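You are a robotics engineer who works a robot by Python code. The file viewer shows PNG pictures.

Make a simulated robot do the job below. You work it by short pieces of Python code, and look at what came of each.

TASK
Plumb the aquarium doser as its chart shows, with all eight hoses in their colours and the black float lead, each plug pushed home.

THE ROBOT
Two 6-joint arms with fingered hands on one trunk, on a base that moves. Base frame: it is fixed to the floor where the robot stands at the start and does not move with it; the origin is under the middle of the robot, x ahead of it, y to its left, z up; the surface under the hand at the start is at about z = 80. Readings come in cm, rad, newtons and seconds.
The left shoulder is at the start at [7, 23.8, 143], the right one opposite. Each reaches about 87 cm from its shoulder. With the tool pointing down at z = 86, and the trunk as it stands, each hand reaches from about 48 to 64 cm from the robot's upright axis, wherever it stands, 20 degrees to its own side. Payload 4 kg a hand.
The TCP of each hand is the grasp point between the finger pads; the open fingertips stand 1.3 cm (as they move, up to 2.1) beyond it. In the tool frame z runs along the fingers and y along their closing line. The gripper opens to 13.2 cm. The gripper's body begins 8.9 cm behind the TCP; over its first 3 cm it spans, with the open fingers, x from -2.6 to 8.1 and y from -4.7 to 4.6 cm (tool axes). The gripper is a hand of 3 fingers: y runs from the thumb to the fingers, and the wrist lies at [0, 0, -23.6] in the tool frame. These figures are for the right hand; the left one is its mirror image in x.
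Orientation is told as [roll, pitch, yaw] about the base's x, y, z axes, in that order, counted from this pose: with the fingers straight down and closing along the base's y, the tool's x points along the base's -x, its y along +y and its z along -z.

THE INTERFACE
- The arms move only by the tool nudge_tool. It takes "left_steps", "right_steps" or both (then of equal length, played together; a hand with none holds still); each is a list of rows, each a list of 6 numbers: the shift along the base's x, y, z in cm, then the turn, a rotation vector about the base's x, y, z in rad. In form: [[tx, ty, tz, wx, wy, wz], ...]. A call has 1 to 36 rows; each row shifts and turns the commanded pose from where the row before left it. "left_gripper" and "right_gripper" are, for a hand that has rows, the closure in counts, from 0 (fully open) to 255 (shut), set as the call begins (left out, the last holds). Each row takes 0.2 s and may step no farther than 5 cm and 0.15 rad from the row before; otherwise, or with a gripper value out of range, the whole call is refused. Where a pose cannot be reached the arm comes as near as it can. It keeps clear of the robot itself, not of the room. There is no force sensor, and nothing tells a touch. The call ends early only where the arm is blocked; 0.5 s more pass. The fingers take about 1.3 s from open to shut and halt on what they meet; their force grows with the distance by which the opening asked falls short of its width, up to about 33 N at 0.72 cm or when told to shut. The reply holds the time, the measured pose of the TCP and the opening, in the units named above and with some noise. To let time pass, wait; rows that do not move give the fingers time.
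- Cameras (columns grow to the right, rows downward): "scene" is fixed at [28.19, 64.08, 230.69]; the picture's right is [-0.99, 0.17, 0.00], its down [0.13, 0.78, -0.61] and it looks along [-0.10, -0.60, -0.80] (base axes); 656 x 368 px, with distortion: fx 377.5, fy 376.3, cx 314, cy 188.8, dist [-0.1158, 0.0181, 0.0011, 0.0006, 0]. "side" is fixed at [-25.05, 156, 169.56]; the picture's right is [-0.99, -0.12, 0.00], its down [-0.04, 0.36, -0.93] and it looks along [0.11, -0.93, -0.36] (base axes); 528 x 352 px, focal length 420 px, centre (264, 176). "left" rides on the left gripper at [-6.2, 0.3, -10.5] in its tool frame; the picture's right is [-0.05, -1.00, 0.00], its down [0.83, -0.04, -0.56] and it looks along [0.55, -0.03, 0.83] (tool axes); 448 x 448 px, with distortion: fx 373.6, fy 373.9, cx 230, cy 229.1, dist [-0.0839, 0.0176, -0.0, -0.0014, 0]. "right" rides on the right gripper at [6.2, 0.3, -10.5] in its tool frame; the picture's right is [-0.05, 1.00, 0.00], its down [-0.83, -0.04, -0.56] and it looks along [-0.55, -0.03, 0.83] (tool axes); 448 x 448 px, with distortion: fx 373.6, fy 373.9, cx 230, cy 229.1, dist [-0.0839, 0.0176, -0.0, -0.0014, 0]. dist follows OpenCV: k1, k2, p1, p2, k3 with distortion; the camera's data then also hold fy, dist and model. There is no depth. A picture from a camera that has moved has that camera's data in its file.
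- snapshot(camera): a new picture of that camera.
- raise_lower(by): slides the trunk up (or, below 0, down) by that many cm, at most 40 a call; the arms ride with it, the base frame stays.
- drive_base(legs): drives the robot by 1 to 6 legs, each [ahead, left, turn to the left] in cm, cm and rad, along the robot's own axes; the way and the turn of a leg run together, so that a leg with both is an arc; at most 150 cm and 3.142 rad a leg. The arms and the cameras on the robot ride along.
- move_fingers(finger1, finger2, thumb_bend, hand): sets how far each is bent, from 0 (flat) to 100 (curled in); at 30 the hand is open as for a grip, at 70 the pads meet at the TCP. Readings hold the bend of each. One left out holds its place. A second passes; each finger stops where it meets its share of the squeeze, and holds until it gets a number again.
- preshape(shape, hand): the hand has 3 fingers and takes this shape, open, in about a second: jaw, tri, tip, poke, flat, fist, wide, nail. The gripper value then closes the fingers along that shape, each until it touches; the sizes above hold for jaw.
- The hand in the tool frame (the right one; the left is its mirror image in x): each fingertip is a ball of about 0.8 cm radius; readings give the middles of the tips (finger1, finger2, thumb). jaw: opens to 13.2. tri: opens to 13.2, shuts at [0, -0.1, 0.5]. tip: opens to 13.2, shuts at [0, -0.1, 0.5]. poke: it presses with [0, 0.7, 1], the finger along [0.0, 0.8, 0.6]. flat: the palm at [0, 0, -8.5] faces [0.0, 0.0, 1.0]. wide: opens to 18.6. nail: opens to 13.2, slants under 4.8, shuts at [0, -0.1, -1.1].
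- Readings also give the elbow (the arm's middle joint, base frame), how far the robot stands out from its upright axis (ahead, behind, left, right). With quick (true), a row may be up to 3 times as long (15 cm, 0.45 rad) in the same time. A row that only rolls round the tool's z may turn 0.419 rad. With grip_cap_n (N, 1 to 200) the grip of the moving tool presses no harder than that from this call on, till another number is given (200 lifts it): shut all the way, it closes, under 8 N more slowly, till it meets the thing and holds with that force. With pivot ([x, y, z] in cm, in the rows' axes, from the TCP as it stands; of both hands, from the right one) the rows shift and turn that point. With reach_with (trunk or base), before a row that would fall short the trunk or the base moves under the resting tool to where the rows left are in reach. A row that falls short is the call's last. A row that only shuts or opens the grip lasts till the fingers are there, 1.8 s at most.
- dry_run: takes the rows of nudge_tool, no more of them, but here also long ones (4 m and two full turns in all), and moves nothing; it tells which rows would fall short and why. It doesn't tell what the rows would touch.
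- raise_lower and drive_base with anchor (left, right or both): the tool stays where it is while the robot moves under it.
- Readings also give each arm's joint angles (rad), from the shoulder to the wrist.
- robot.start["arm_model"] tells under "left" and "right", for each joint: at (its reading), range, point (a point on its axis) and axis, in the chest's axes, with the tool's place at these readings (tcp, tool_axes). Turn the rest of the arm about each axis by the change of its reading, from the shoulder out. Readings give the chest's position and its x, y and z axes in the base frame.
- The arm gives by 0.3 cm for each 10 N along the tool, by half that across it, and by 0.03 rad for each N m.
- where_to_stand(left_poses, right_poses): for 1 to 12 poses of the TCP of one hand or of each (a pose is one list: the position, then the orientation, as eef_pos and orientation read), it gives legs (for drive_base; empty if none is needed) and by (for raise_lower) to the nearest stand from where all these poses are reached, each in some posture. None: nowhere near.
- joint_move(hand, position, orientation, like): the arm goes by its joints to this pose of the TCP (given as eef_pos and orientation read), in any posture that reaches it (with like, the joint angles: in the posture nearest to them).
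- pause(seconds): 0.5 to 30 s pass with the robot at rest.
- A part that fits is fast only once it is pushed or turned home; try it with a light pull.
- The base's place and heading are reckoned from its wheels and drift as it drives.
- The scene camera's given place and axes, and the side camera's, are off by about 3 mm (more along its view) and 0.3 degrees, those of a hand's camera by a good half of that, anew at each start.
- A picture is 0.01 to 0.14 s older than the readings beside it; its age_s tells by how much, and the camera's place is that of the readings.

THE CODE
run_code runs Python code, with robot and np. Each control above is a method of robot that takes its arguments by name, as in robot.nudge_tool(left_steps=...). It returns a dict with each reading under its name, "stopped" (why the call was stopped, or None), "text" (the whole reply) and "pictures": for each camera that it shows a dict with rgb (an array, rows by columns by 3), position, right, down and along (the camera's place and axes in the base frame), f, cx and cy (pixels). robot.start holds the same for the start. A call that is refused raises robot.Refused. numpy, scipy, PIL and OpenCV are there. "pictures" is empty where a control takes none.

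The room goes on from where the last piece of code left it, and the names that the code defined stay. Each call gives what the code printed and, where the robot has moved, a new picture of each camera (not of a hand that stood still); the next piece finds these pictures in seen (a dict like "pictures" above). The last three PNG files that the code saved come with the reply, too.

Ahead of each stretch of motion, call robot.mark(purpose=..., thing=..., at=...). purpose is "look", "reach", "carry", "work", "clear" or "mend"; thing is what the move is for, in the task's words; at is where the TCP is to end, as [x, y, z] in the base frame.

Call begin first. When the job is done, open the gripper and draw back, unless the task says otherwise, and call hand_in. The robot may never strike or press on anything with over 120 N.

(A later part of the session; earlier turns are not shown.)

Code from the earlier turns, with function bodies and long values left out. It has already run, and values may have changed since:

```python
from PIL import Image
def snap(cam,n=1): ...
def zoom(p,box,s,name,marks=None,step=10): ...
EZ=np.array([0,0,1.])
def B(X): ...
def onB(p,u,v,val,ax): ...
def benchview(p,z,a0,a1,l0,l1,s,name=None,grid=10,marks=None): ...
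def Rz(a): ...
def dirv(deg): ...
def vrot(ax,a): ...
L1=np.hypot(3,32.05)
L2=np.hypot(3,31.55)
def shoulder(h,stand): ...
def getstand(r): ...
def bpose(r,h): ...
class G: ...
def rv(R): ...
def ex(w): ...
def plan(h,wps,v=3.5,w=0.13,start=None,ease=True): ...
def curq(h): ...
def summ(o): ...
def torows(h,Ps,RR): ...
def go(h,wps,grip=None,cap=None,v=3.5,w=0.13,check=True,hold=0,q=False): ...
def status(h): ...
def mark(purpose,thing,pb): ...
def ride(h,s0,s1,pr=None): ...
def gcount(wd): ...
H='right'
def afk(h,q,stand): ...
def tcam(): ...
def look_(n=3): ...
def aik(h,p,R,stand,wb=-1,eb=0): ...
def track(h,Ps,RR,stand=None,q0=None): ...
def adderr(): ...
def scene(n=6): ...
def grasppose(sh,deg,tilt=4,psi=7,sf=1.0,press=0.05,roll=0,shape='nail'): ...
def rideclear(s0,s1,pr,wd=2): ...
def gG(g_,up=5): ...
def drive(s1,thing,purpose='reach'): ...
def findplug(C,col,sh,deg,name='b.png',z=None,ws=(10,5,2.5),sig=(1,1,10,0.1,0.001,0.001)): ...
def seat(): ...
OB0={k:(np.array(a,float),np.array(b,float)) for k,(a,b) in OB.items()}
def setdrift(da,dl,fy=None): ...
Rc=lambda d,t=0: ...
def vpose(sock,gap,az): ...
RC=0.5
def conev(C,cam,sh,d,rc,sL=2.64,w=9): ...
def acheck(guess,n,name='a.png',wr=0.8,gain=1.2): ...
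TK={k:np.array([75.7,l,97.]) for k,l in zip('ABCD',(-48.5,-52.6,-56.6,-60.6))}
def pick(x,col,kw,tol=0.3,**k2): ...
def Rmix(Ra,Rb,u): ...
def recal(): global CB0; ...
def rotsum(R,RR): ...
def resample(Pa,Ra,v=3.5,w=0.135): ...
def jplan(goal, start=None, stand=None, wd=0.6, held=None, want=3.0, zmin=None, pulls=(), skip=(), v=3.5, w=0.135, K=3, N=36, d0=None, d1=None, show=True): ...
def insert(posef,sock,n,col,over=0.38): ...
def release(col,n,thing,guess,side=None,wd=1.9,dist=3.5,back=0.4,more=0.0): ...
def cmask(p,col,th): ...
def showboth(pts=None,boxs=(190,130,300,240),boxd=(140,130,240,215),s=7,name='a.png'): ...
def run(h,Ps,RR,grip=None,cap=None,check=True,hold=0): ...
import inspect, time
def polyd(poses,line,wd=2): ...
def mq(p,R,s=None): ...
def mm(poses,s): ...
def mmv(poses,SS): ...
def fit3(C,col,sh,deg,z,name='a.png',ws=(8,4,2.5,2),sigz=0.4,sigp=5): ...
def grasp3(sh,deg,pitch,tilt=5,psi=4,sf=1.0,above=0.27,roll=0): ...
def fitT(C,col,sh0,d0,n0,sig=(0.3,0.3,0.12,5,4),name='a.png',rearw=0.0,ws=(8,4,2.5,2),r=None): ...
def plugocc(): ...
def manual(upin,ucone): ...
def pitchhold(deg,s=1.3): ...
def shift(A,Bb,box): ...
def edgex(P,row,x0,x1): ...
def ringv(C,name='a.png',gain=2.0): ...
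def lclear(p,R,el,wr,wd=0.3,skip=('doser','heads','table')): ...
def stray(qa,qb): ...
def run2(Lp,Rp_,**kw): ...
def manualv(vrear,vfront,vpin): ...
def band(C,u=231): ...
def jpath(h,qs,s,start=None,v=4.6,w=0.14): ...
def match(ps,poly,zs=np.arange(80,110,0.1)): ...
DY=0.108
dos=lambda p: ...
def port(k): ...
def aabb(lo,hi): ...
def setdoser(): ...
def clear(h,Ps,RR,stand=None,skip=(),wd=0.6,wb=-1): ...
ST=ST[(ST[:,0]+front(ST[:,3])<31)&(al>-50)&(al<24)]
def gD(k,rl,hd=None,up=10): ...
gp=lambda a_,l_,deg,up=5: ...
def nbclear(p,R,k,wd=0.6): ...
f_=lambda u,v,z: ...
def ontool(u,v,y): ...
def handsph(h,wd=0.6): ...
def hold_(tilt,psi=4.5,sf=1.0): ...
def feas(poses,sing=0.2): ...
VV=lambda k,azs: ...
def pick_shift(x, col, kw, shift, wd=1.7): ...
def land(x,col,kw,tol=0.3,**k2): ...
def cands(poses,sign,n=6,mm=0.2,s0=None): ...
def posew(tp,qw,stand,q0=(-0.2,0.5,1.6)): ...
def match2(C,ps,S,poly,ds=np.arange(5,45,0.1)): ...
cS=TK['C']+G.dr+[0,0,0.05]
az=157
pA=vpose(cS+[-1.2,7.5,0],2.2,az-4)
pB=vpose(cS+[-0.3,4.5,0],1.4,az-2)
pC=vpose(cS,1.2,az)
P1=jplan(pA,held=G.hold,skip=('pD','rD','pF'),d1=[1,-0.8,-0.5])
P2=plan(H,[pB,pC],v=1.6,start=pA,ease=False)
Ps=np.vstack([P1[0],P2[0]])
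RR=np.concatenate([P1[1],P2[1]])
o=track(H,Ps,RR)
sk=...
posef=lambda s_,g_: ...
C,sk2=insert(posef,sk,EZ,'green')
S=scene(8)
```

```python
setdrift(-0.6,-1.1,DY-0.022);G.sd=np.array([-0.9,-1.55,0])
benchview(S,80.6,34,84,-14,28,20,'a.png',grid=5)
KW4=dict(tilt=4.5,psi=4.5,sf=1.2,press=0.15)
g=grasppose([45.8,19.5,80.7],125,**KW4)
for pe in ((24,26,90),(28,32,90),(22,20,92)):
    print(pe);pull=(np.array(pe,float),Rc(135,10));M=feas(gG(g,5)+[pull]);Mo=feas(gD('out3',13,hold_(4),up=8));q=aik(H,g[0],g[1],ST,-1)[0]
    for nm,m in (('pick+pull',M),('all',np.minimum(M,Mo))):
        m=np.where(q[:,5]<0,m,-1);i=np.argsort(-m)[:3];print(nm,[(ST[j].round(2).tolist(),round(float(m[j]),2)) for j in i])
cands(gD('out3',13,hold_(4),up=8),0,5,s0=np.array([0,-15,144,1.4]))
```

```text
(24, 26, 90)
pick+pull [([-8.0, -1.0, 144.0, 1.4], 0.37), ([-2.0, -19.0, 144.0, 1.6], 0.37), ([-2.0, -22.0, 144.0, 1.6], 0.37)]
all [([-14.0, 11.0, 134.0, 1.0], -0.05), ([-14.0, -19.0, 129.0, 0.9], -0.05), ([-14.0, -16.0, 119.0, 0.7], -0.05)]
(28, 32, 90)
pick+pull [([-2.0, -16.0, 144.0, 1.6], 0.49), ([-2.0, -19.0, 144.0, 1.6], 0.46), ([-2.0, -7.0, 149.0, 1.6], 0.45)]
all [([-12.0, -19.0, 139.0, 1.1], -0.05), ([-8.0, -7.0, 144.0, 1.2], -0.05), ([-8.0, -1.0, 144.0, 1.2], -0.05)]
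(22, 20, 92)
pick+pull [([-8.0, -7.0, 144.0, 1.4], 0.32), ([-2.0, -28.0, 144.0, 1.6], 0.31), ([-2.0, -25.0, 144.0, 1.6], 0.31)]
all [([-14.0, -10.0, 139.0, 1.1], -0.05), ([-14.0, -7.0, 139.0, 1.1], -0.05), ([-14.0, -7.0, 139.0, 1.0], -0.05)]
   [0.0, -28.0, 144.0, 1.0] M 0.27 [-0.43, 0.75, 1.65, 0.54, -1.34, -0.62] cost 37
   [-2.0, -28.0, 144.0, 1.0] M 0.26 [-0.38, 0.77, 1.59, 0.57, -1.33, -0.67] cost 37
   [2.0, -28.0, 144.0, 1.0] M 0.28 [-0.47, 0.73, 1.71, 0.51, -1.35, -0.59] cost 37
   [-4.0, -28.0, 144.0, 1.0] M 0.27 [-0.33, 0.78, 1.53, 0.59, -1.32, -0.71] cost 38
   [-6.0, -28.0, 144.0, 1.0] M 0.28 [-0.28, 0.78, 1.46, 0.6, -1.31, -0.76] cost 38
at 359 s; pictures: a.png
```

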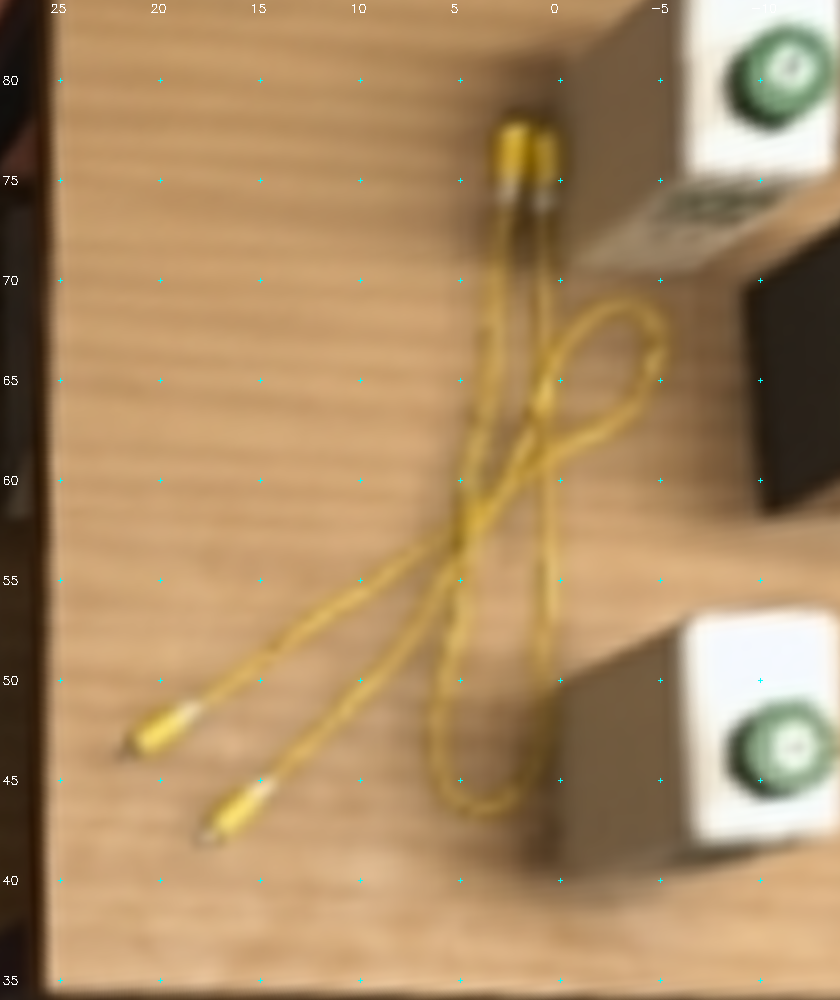

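```python
s0=getstand(G.r);s1=np.array([-1.,-19,s0[2],1.58])
print(mq(*g,s1),mq(np.array([27,28,90.]),Rc(135,10),s1))
OB0['pC']=(np.array([72.,-68,97]),np.array([79.,-55.8,106]));OB0['rD']=(np.array([63.,-61,80]),np.array([72.,-55,97]));OB0['pD']=(np.array([70.5,-62,95]),np.array([77.,-57,105]));setdrift(*G.dr[:2])
rp1,q=posew(np.array([54.,6,102.]),[0.2,-1.25,-2.6],s1);print(q,rp1[1][:,2],-rp1[1][:,0])
rp=ride(H,s1,s0,rp1);print(rp[0],rideclear(s0,s1,rp,2))
Ps,RR=jplan(rp,wd=2,d0=[-1,0.3,0.2])
```

```text
([-0.19, 0.65, 1.31, 0.77, -1.1, -2.45], 0.55) ([0.0, 0.25, 1.7, 0.37, -1.55, -2.31], 0.46)
[-1.21  1.71  2.16  0.2  -1.25 -2.6 ] [ 0.62  0.17 -0.77] [-0.42 -0.76 -0.5 ]
[ 59.27 -54.25  97.4 ] ({'rD': (2.8, 0, 0), 'doser': (2.58, 6, 16), 'heads': (3.06, 4, 16), 'pI': (1.3, 6, 47), 'FL': (3.4, 10, 17)}, 'base front 26.3', 'left hand', array([-47.58,   6.41,  66.56]))
rows 11 minmargin 0.10@10 maxstep 0.20 endq [-1.05  1.43  2.16  0.14 -1.3  -2.9 ] elbowz 117 {'pD': (1.1, 0, 0), 'rD': (1.1, 0, 1), 'pC': (2.3, 0, 0), 'tank': (3.0, 0, 16)} rot 67 of 64 
   [[70, -56, 100], [67, -55, 101], [64, -55, 103], [63, -55, 104], [63, -56, 103], [63, -56, 103], [62, -55, 102], [61, -55, 101], [60, -54, 99], [60, -54, 98], [59, -54, 97]]
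at 359 s; pictures: none, as the robot has not moved
```

```python
rp1,q=posew(np.array([54.,15,103.]),[0.2,-1.4,-2.6],s1);print(q,rp1[1][:,2],-rp1[1][:,0])
rp=ride(H,s1,s0,rp1);rc=rideclear(s0,s1,rp,2);print(rp[0],rc)
Ps,RR=jplan(rp,wd=2,d0=[-1,0.4,0.2])
if G.pm>0.1 and G.pc>1 and q[1]<1.35 and min([9]+[v[0] for v in rc[0].values()])>1.5:
    mark('reach','yellow hose, first plug',g[0])
    run(H,Ps,RR);status(H);drive(s1,'',None)
    C=look_(5);zoom(C,(0,0,448,448),2,'c.png',step=50)
```

```text
[-0.9   1.53  2.21  0.2  -1.4  -2.6 ] [ 0.67  0.26 -0.7 ] [-0.54 -0.48 -0.69]
[ 62.19 -47.49 103.  ] ({}, 'base front 26.3', 'left hand', array([-47.58,   6.41,  66.56]))
rows 9 minmargin 0.10@2 maxstep 0.24 endq [-0.9   1.53  2.21  0.2  -1.4  -2.6 ] elbowz 117 {'pD': (1.1, 0, 0), 'rD': (1.1, 0, 1), 'pC': (2.3, 0, 0), 'tank': (3.0, 0, 16)} rot 52 of 51 
   [[70, -56, 100], [67, -55, 101], [65, -54, 103], [64, -54, 104], [64, -53, 104], [64, -52, 104], [63, -50, 104], [63, -48, 103], [62, -47, 103]]
at 359 s; pictures: none, as the robot has not moved
```

```python
rp1,q=posew(np.array([57.,13,106.5]),[-0.45,-1.45,-2.7],s1);print(q,rp1[1][:,2],-rp1[1][:,0])
rp=ride(H,s1,s0,rp1);rc=rideclear(s0,s1,rp,2);print(rp[0],rc)
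Ps,RR=jplan(rp,wd=2,d0=[-1,0.4,0.2])
if G.pm>0.09 and G.pc>1 and q[1]<1.35 and min([9]+[v[0] for v in rc[0].values()])>1.5:
    mark('reach','yellow hose, first plug',g[0])
    run(H,Ps,RR);status(H);drive(s1,'',None)
    C=look_(5);zoom(C,(0,0,448,448),2,'c.png',step=50)
```

```text
[-1.02  1.27  2.16 -0.45 -1.45 -2.7 ] [ 0.77  0.49 -0.41] [-0.19 -0.43 -0.88]
[ 64.57 -49.69 105.01] ({}, 'base front 26.3', 'left hand', array([-47.58,   6.41,  66.56]))
rows 8 minmargin 0.10@2 maxstep 0.18 endq [-1.02  1.27  2.16 -0.45 -1.45 -2.7 ] elbowz 117 {'pD': (1.1, 0, 0), 'rD': (1.2, 0, 1), 'pC': (2.3, 0, 0), 'tank': (3.0, 0, 16)} rot 44 of 43 
   [[70, -56, 100], [67, -55, 101], [65, -55, 104], [65, -54, 105], [65, -53, 105], [65, -52, 105], [65, -50, 105], [65, -50, 105]]
t=361.5 right [ 64.54 -49.28 104.91] err [-0.03  0.41 -0.1 ] [0.004, 0.001, 0.008] w 2.0 q [-0.8   1.01  2.12 -0.5  -1.35 -3.04] tips [[1.26, 1.71, -1.08], [-1.24, 1.78, -1.09], [-0.05, -1.96, -1.14]]
stand [ -1.11 -19.64 144.06   1.56] t 364.4 hand [ 57.03  12.65 104.91]
at 364 s; pictures: scene, right, left, side, c.png
```

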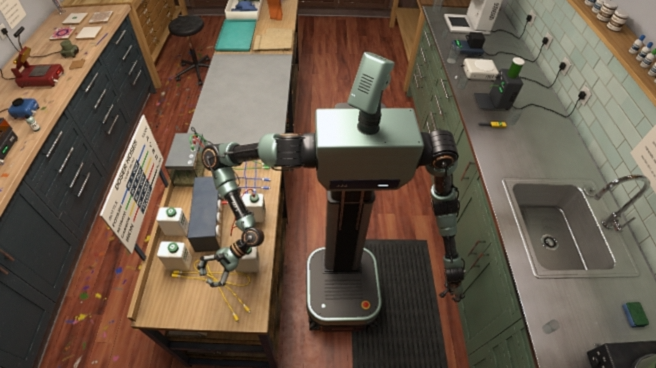

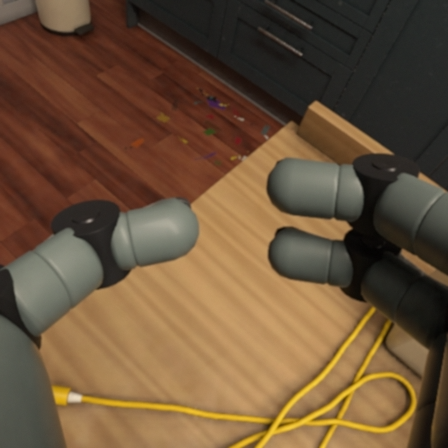

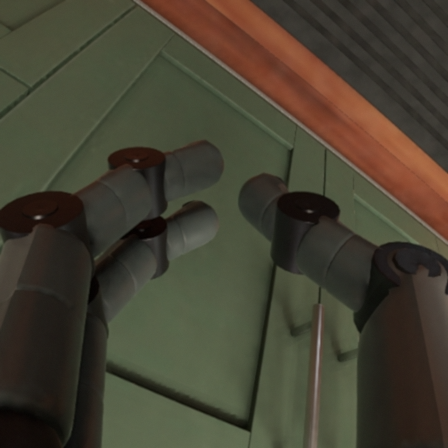

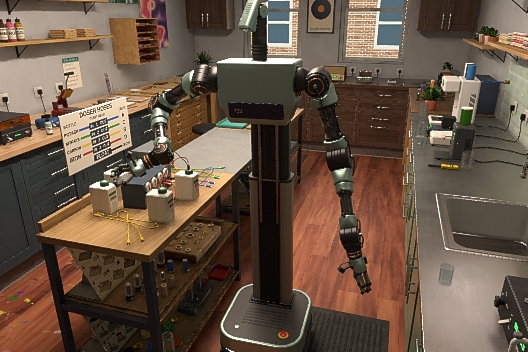

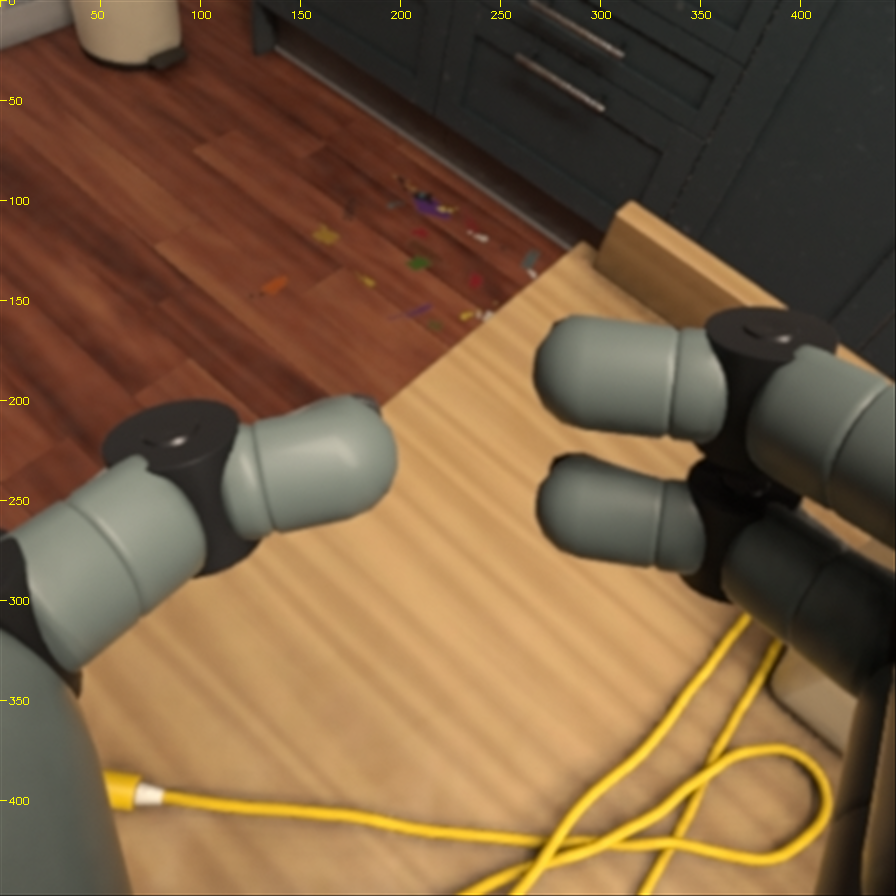

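```python
ca=onB(C,68,396.5,80.69,2);print(ca);G.sd=ca-np.array([48.0,18.7,80.69]);print(G.sd)
sh=np.array([42.6,17.2,80.69])+G.sd;deg=133
g=grasppose(sh,deg,**KW4);pre=(g[0]+[0,0,3],g[1]);print(mq(*pre))
Ps,RR=jplan(pre,wd=2,d1=[0,0,-1])
qs=np.array([x[0] for x in track(H,Ps,RR)]);print(np.round(qs,2)[:5])
```

```text
[49.13 17.74 80.69]
[ 1.13 -0.96  0.  ]
([-0.3, 0.7, 1.51, 0.78, -1.16, -2.48], 0.53)
rows 16 minmargin 0.20@0 maxstep 0.10 endq [-0.3   0.7   1.51  0.78 -1.16 -2.48] elbowz 120 {'table': (3.0, 15, 0)} rot 110 of 110 
   [[57, 13, 104], [55, 12, 102], [54, 13, 99], [52, 13, 96], [50, 14, 93], [48, 14, 90], [46, 15, 87], [45, 15, 83]]
[[-0.95  1.18  2.16 -0.43 -1.41 -2.76]
 [-0.89  1.13  2.16 -0.34 -1.4  -2.76]
 [-0.83  1.08  2.15 -0.26 -1.39 -2.76]
 [-0.77  1.02  2.14 -0.17 -1.39 -2.76]
 [-0.7   0.97  2.12 -0.09 -1.39 -2.75]]
at 364 s; pictures: none, as the robot has not moved
```

```python
p,R,el,wr=afk(H,curq(H),getstand(G.r));pm,Rm=bpose(G.r,H);print(p-pm,rv(R@Rm.T),B(G.r['right_elbow'])-el,B(G.r['chest position'])-np.r_[getstand(G.r)[:3]]);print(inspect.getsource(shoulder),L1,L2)
def dry(Ps,RR,h=None):
    h=h or H;rows=torows(h,Ps,RR);t=robot.dry_run(**{h+'_steps':rows[:36]})['text'];ok='every row is in reach' in t
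    if not ok: print(t)
    return ok
if dry(Ps,RR):
    run(H,Ps,RR);status(H);G.errs=[];adderr()
    G.C=look_(4);x=findplug(G.C,'yellow',sh,deg,name='a.png',ws=(14,7,3))
```

```text
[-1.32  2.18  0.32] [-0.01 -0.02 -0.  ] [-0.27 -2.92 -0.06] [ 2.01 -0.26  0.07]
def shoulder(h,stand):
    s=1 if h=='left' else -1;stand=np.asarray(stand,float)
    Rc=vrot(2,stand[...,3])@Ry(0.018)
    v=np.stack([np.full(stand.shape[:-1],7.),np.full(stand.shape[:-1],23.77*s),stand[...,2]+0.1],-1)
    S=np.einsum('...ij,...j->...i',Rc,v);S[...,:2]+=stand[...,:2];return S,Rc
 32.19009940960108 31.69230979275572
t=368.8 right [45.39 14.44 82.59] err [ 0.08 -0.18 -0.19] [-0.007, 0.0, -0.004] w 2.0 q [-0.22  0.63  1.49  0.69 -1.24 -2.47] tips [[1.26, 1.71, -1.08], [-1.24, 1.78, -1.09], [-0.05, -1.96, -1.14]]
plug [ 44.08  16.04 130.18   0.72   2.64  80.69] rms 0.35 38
at 369 s; pictures: scene, right, side, a.png
```

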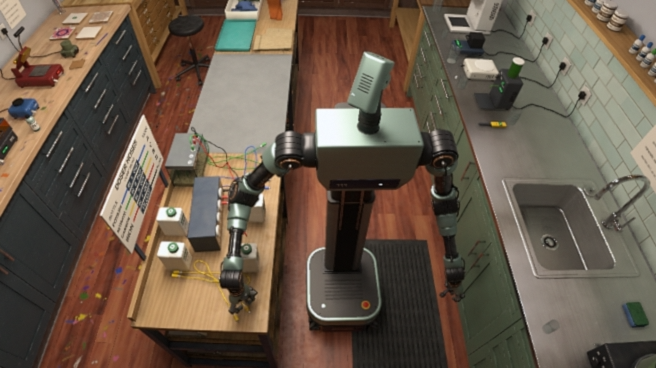

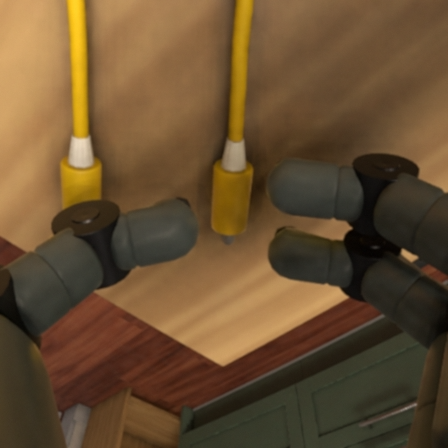

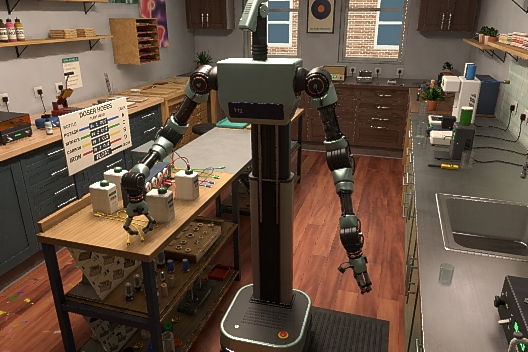

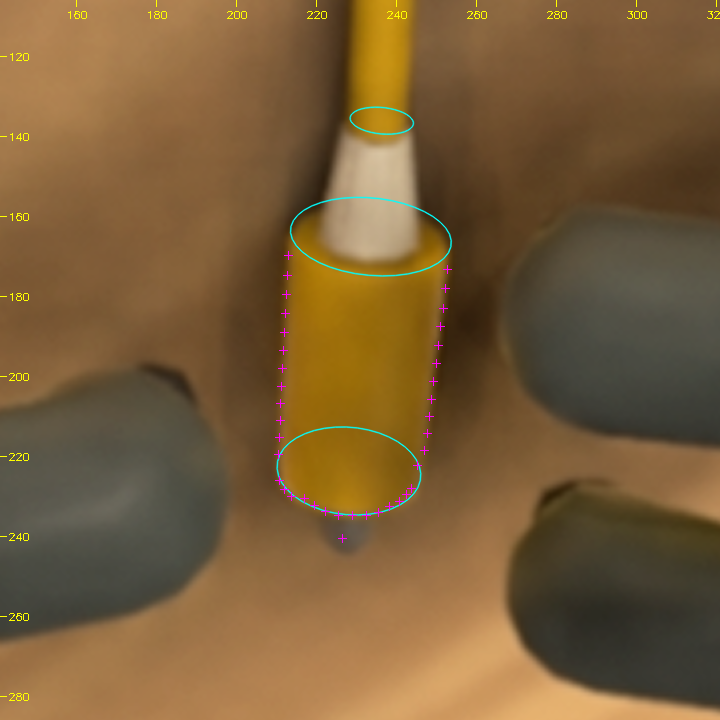

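```python
def shoulder(h,stand):
    s=1 if h=='left' else -1;stand=np.asarray(stand,float)
    Rc=vrot(2,stand[...,3])@G.chR
    v=np.stack([np.full(stand.shape[:-1],7.),np.full(stand.shape[:-1],23.77*s),stand[...,2]+0.1],-1)
    S=np.einsum('...ij,...j->...i',Rc,v);S[...,:2]+=stand[...,:2];return S,Rc
def setchest():
    s=getstand(G.r);o=Rz(-s[3])@(B(G.r['chest position'])-[s[0],s[1],0]);G.chR=ex(np.array([-o[1],o[0],0])/o[2]);return o
print(setchest(),G.r['chest axes'])
p,R,el,wr=afk(H,curq(H),getstand(G.r));pm,Rm=bpose(G.r,H);print(p-pm,rv(R@Rm.T))
ok=pick(x,'yellow',KW4)
if ok: recal()
```

```text
[ -0.39  -2.06 144.16] [[0.1843, 0.9829, -0.0009], [-0.9828, 0.1842, 0.0155], [0.0154, -0.0019, 0.9999]]
[-0.02  0.14  0.36] [ 0. -0. -0.]
t=370.3 right [45.62 14.09 79.96] err [ 0.12 -0.42 -0.  ] [-0.006, 0.001, -0.004] w 2.0 q [-0.19  0.58  1.38  0.67 -1.18 -2.48] tips [[1.26, 1.71, -1.08], [-1.24, 1.78, -1.09], [-0.05, -1.96, -1.14]]
plug [ 44.04  16.16 131.21   0.72   2.64  80.69] rms 0.31 38
z 79.96 target 79.7767501026115
t=371.4 right [45.69 14.14 80.05] err [ 0.2  -0.37  0.09] [-0.008, 0.002, -0.006] w 0.6 q [-0.19  0.59  1.38  0.67 -1.18 -2.48] tips [[1.18, 0.54, -1.09], [-1.19, 1.35, -1.01], [-0.03, -1.59, -1.2]]
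t=372.9 right [45.36 14.14 83.07] err [-0.13 -0.38  0.11] [-0.008, 0.002, -0.006] w 0.17 q [-0.24  0.65  1.5   0.71 -1.23 -2.41] tips [[1.19, 0.34, -1.23], [-1.24, 1.05, -1.06], [0.0, -1.28, -1.22]]
pick z 79.91337505130575
hold [ 0.31  0.31 -0.   12.3  -0.04] rms 0.42 n 26 sh [-2.76  0.1  -0.56] d [-0.98  0.15  0.08]
tips s [3.91 1.39 2.98] above [0.36 0.38 0.44] yaw -8.8 tilt 4.5
CB0 0.7311375741907492
refit2 [-0.02  0.   -0.    0.2 ] dpitch 1.4 res 0.09 sh [-2.74  0.1  -0.6 ]
tips s [3.87 1.36 2.96] above [0.42 0.38 0.48] yaw -9.0 tilt 3.0
at 373 s; pictures: scene, right, side, a.png
```

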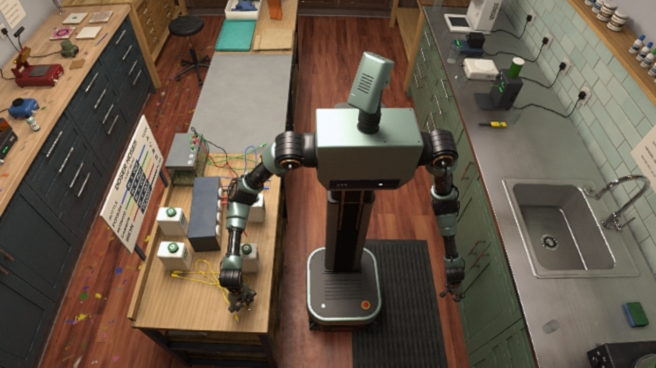

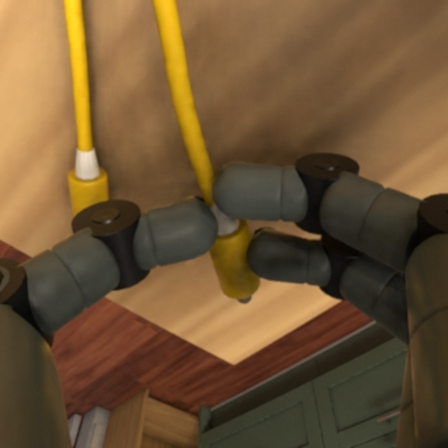

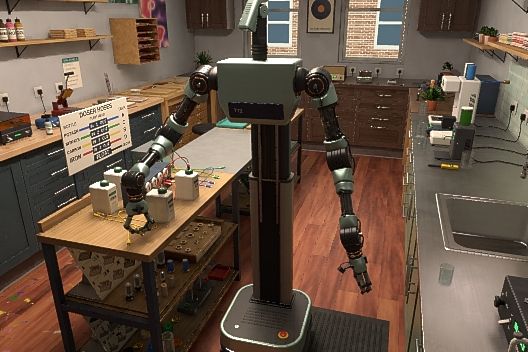

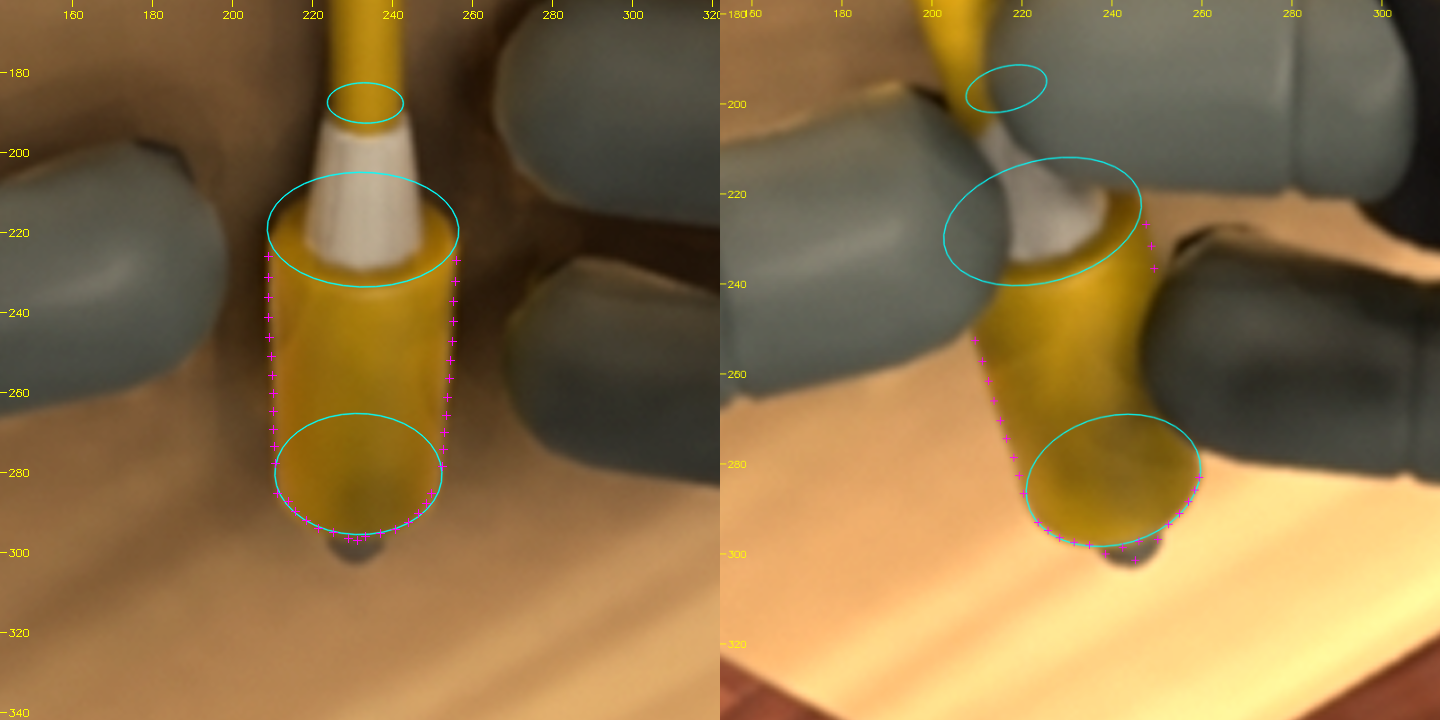

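```python
mark('mend','yellow hose, first plug (held askew)',G.gp[0])
gp_=G.gp;R=gp_[1]
run(H,np.array([gp_[0]+[0,0,1.8],gp_[0]+[0,0,0.8],gp_[0]+[0,0,0.25]]),np.array([R]*3))
run(H,np.array([gp_[0]+[0,0,0.25],gp_[0]+[0,0,0.3],gp_[0]+[0,0,0.4]]),np.array([R]*3),grip=gcount(2.2),hold=1);status(H);adderr()
G.C=look_(6);y=fit3(G.C,'yellow',[44.0,16.3],138,80.8,name='b.png',ws=(12,6,3,2),sigp=0.01)
x=findplug(G.C,'yellow',y,y[3],name='a.png',z=80.69,ws=(6,3,2))
```

```text
t=375.4 right [45.54 14.09 80.22] err [ 0.04 -0.43 -0.14] [-0.008, 0.002, -0.006] w 2.15 q [-0.19  0.59  1.39  0.67 -1.19 -2.48] tips [[1.18, 1.91, -1.05], [-1.19, 1.92, -1.1], [-0.03, -2.04, -1.1]]
fit3 [ 43.65  15.67  81.25 142.32  -0.     0.69] rms 0.36 38
plug [ 43.24  16.09 142.34   0.73   2.64  80.69] rms 0.39 38
at 375 s; pictures: scene, right, side, b.png, a.png
```

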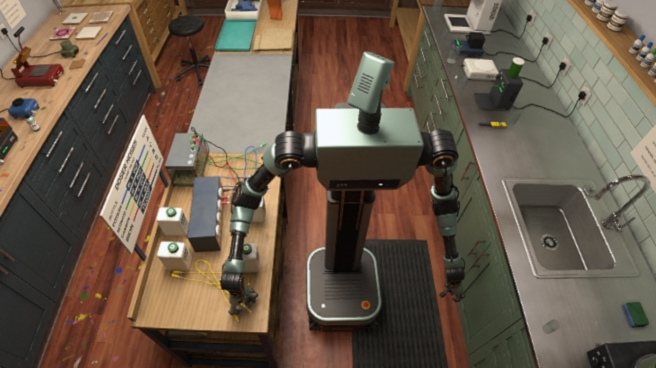

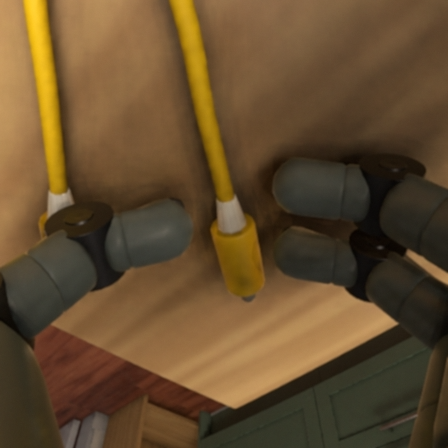

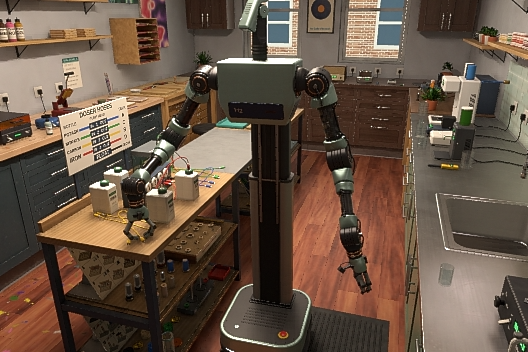

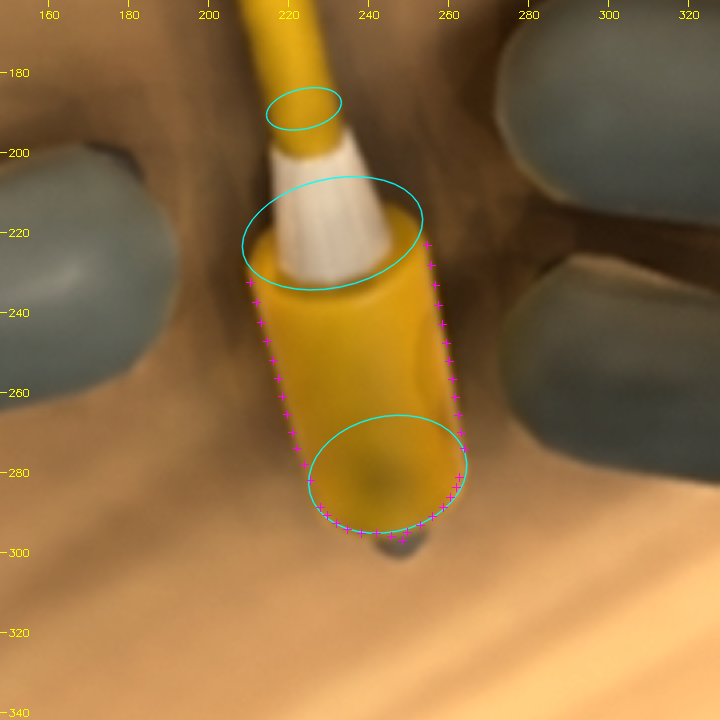

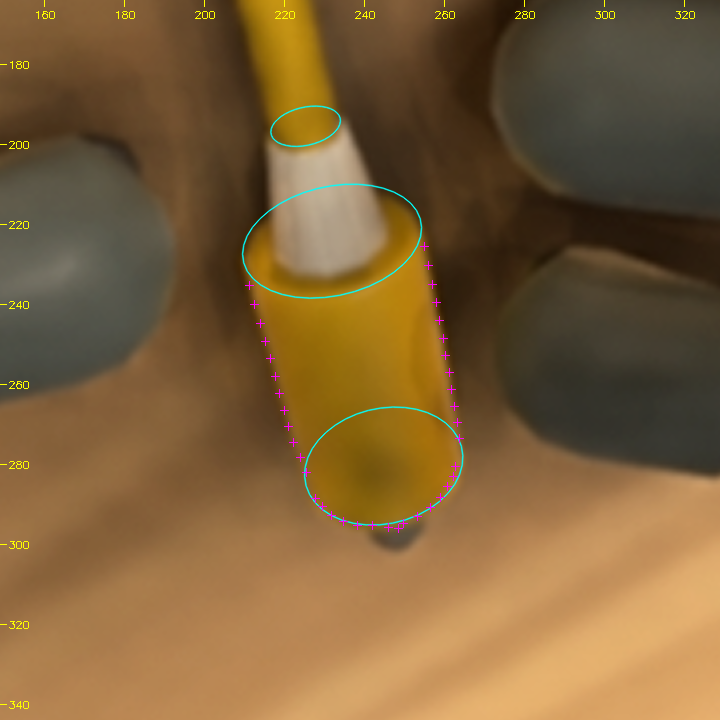

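```python
G.off=np.array([0.08,-0.4,-0.08])
KW5=dict(tilt=5.2,psi=4.5,sf=1.0,press=0.15)
mark('reach','yellow hose, first plug',G.gp[0])
ok=land(x,'yellow',KW5)
if ok: recal()
```

```text
t=376.7 right [44.76 15.   79.82] err [-0.05 -0.26 -0.06] [-0.008, -0.0, -0.003] w 2.15 q [-0.15  0.56  1.35  0.66 -1.2  -2.71] tips [[1.18, 1.91, -1.05], [-1.19, 1.92, -1.1], [-0.03, -2.04, -1.1]]
plug [ 43.49  15.94 141.9    0.74   2.64  80.69] rms 0.25 38
z 79.82 target 79.79858250628394
t=377.7 right [44.78 14.96 79.83] err [-0.03 -0.31 -0.05] [-0.008, -0.0, -0.003] w 0.92 q [-0.15  0.56  1.35  0.66 -1.2  -2.71] tips [[1.24, 1.06, -1.15], [-1.2, 1.24, -1.11], [0.01, -1.39, -1.17]]
t=378.9 right [44.74 14.84 82.91] err [-0.07 -0.43  0.03] [-0.008, -0.0, -0.005] w 0.56 q [-0.2   0.62  1.48  0.7  -1.26 -2.64] tips [[1.16, 0.98, -1.21], [-1.17, 1.12, -1.07], [-0.06, -1.21, -1.3]]
pick z 79.81429125314196
hold [ 0.18 -0.04  0.    0.43  0.  ] rms 0.30 n 20 sh [-2.   -0.19 -0.7 ] d [-0.99 -0.08  0.09]
tips s [3.28 0.96 1.9 ] above [0.22 0.3  0.42] yaw 4.5 tilt 5.2
CB0 -0.4020775300359243
refit2 [-0.01 -0.02 -0.   -1.5 ] dpitch 2.0 res 0.00 sh [-1.99 -0.21 -0.75]
tips s [3.28 0.98 1.85] above [0.29 0.28 0.44] yaw 6.0 tilt 3.2
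at 379 s; pictures: scene, right, side, a.png
```

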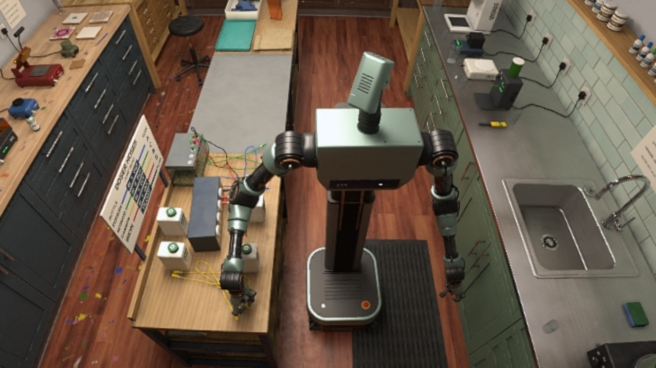

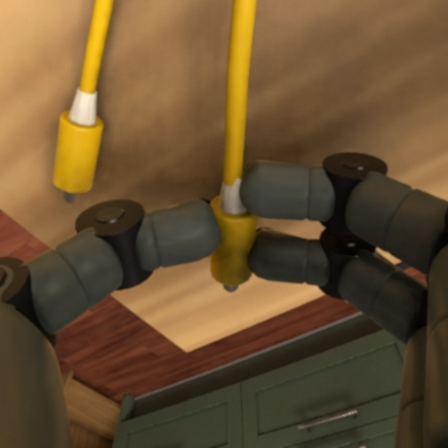

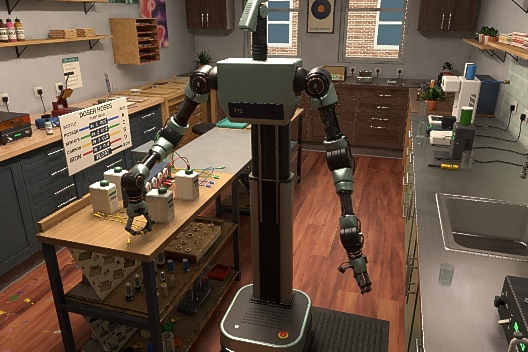

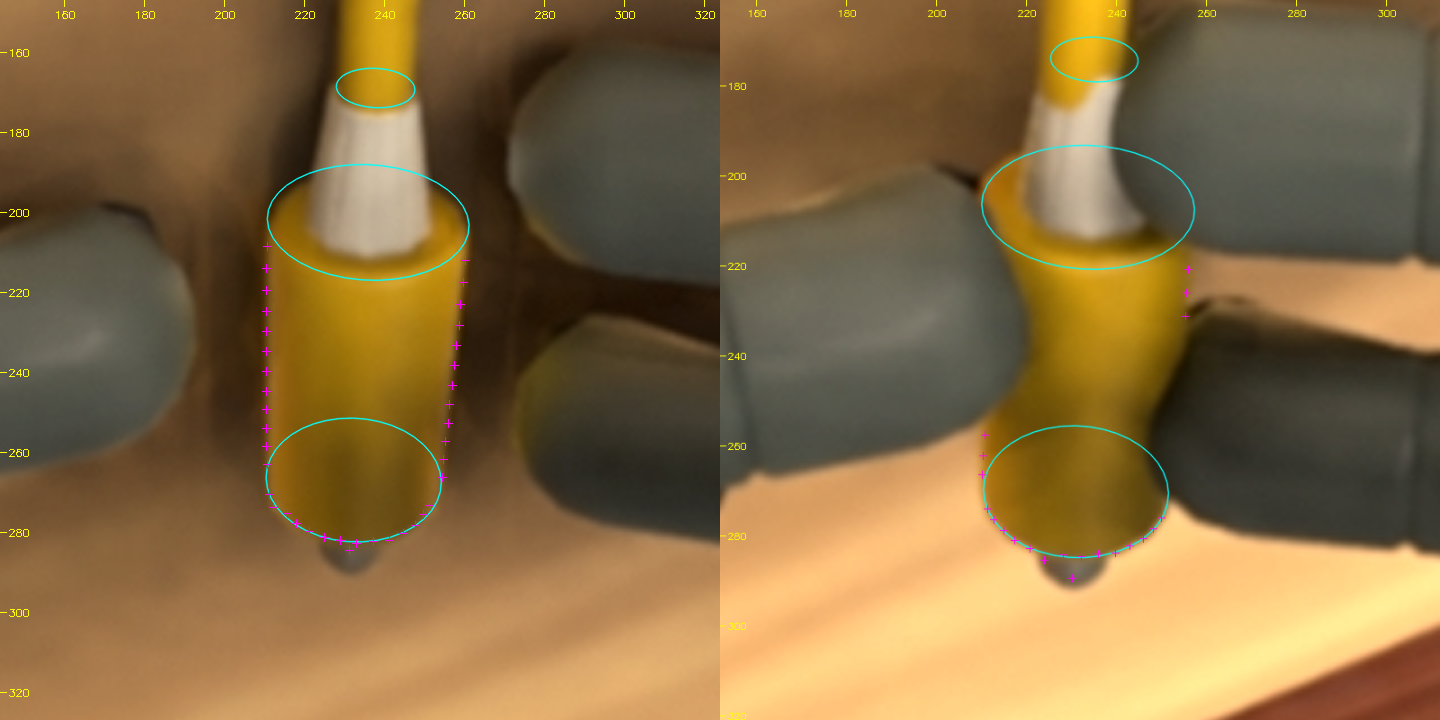

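```python
pitchhold(-1.7);CB0=conev(G.Ch,tcam(),G.hold['sh'],G.hold['d'],RC);seat()
p,R=G.cmd[H];pe=p+dirv(150)*17+[0,0,1]
mark('carry','yellow hose, drawn out from under its twin',pe+dirv(150)*12)
Ps,RR=plan(H,[(pe,R)],v=3.0)
if dry(Ps,RR): run(H,Ps,RR);status(H)
S=scene(8);benchview(S,80.6,20,84,-14,40,15,'a.png',grid=5)
```

```text
tips s [3.29 0.98 1.86] above [0.23 0.29 0.42] yaw 6.0 tilt 4.9
t=380.9 right [29.94 23.33 83.94] err [-0.15 -0.43  0.06] [-0.008, -0.0, -0.003] w 0.58 q [ 0.04  0.19  1.47  0.26 -1.47 -2.59] tips [[1.16, 0.98, -1.21], [-1.17, 1.12, -1.07], [-0.06, -1.21, -1.3]]
at 381 s; pictures: scene, right, side, a.png
```

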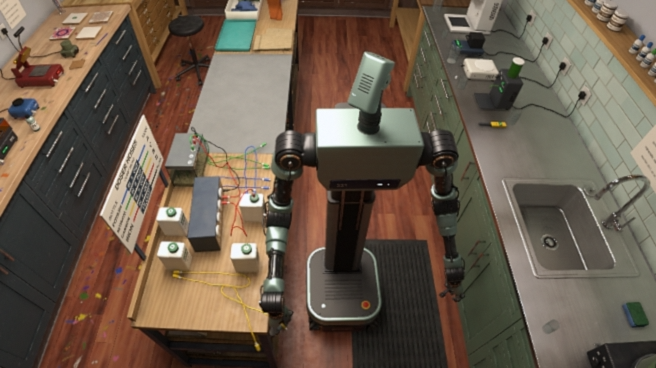

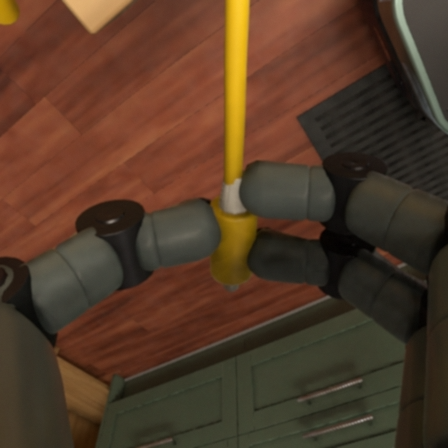

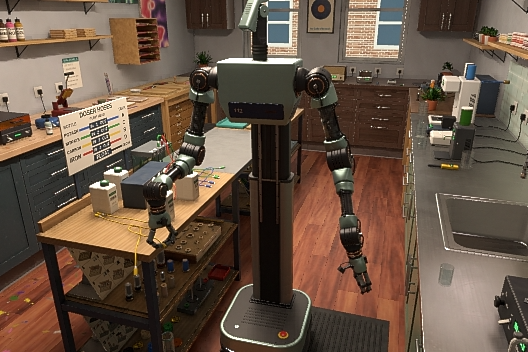

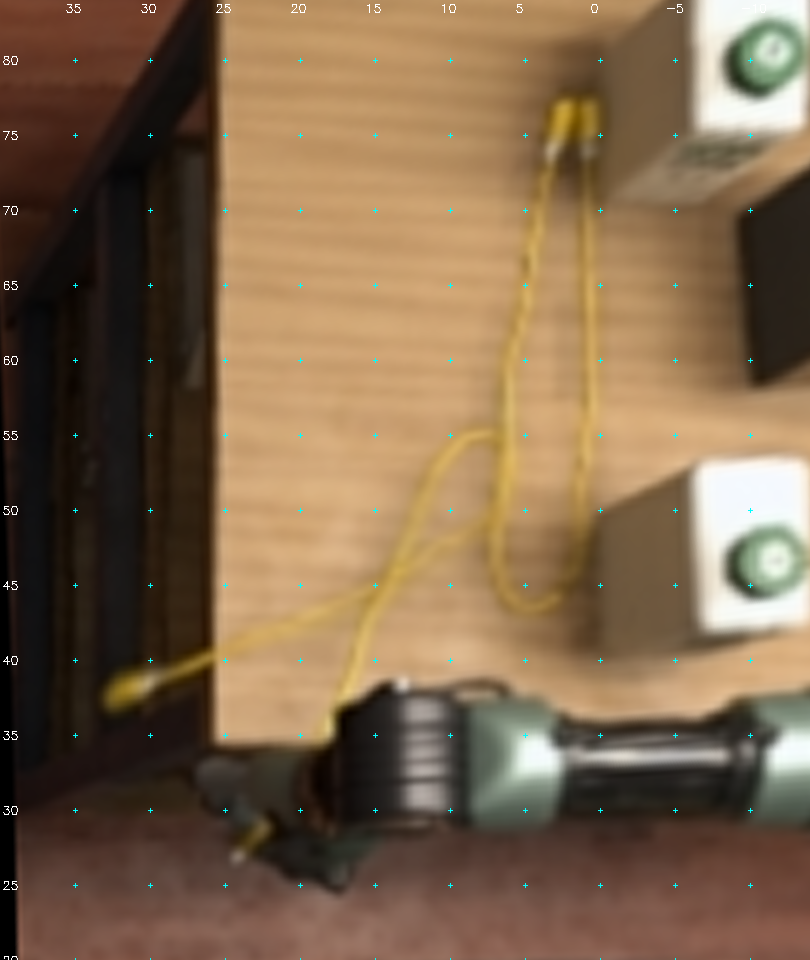

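```python
import inspect
sc=scene(8)
benchview(sc,80.5,20,100,-40,45,9,'a.png')
sd=snap('side',6)
zoom(sd,(100,80,400,280),3.2,'b.png',step=20)
pr=look_(3); Image.fromarray(pr['rgb']).resize((896,896),Image.BICUBIC).save('c.png')
status(H); print(getstand(G.r))
```

```text
t=380.9 right [29.94 23.33 83.94] err [-0.15 -0.43  0.06] [-0.008, -0.0, -0.003] w 0.58 q [ 0.04  0.19  1.47  0.26 -1.47 -2.59] tips [[1.16, 0.98, -1.21], [-1.17, 1.12, -1.07], [-0.06, -1.21, -1.3]]
[ -1.11 -19.64 144.06   1.56]
at 383 s; pictures: a.png, b.png, c.png
```

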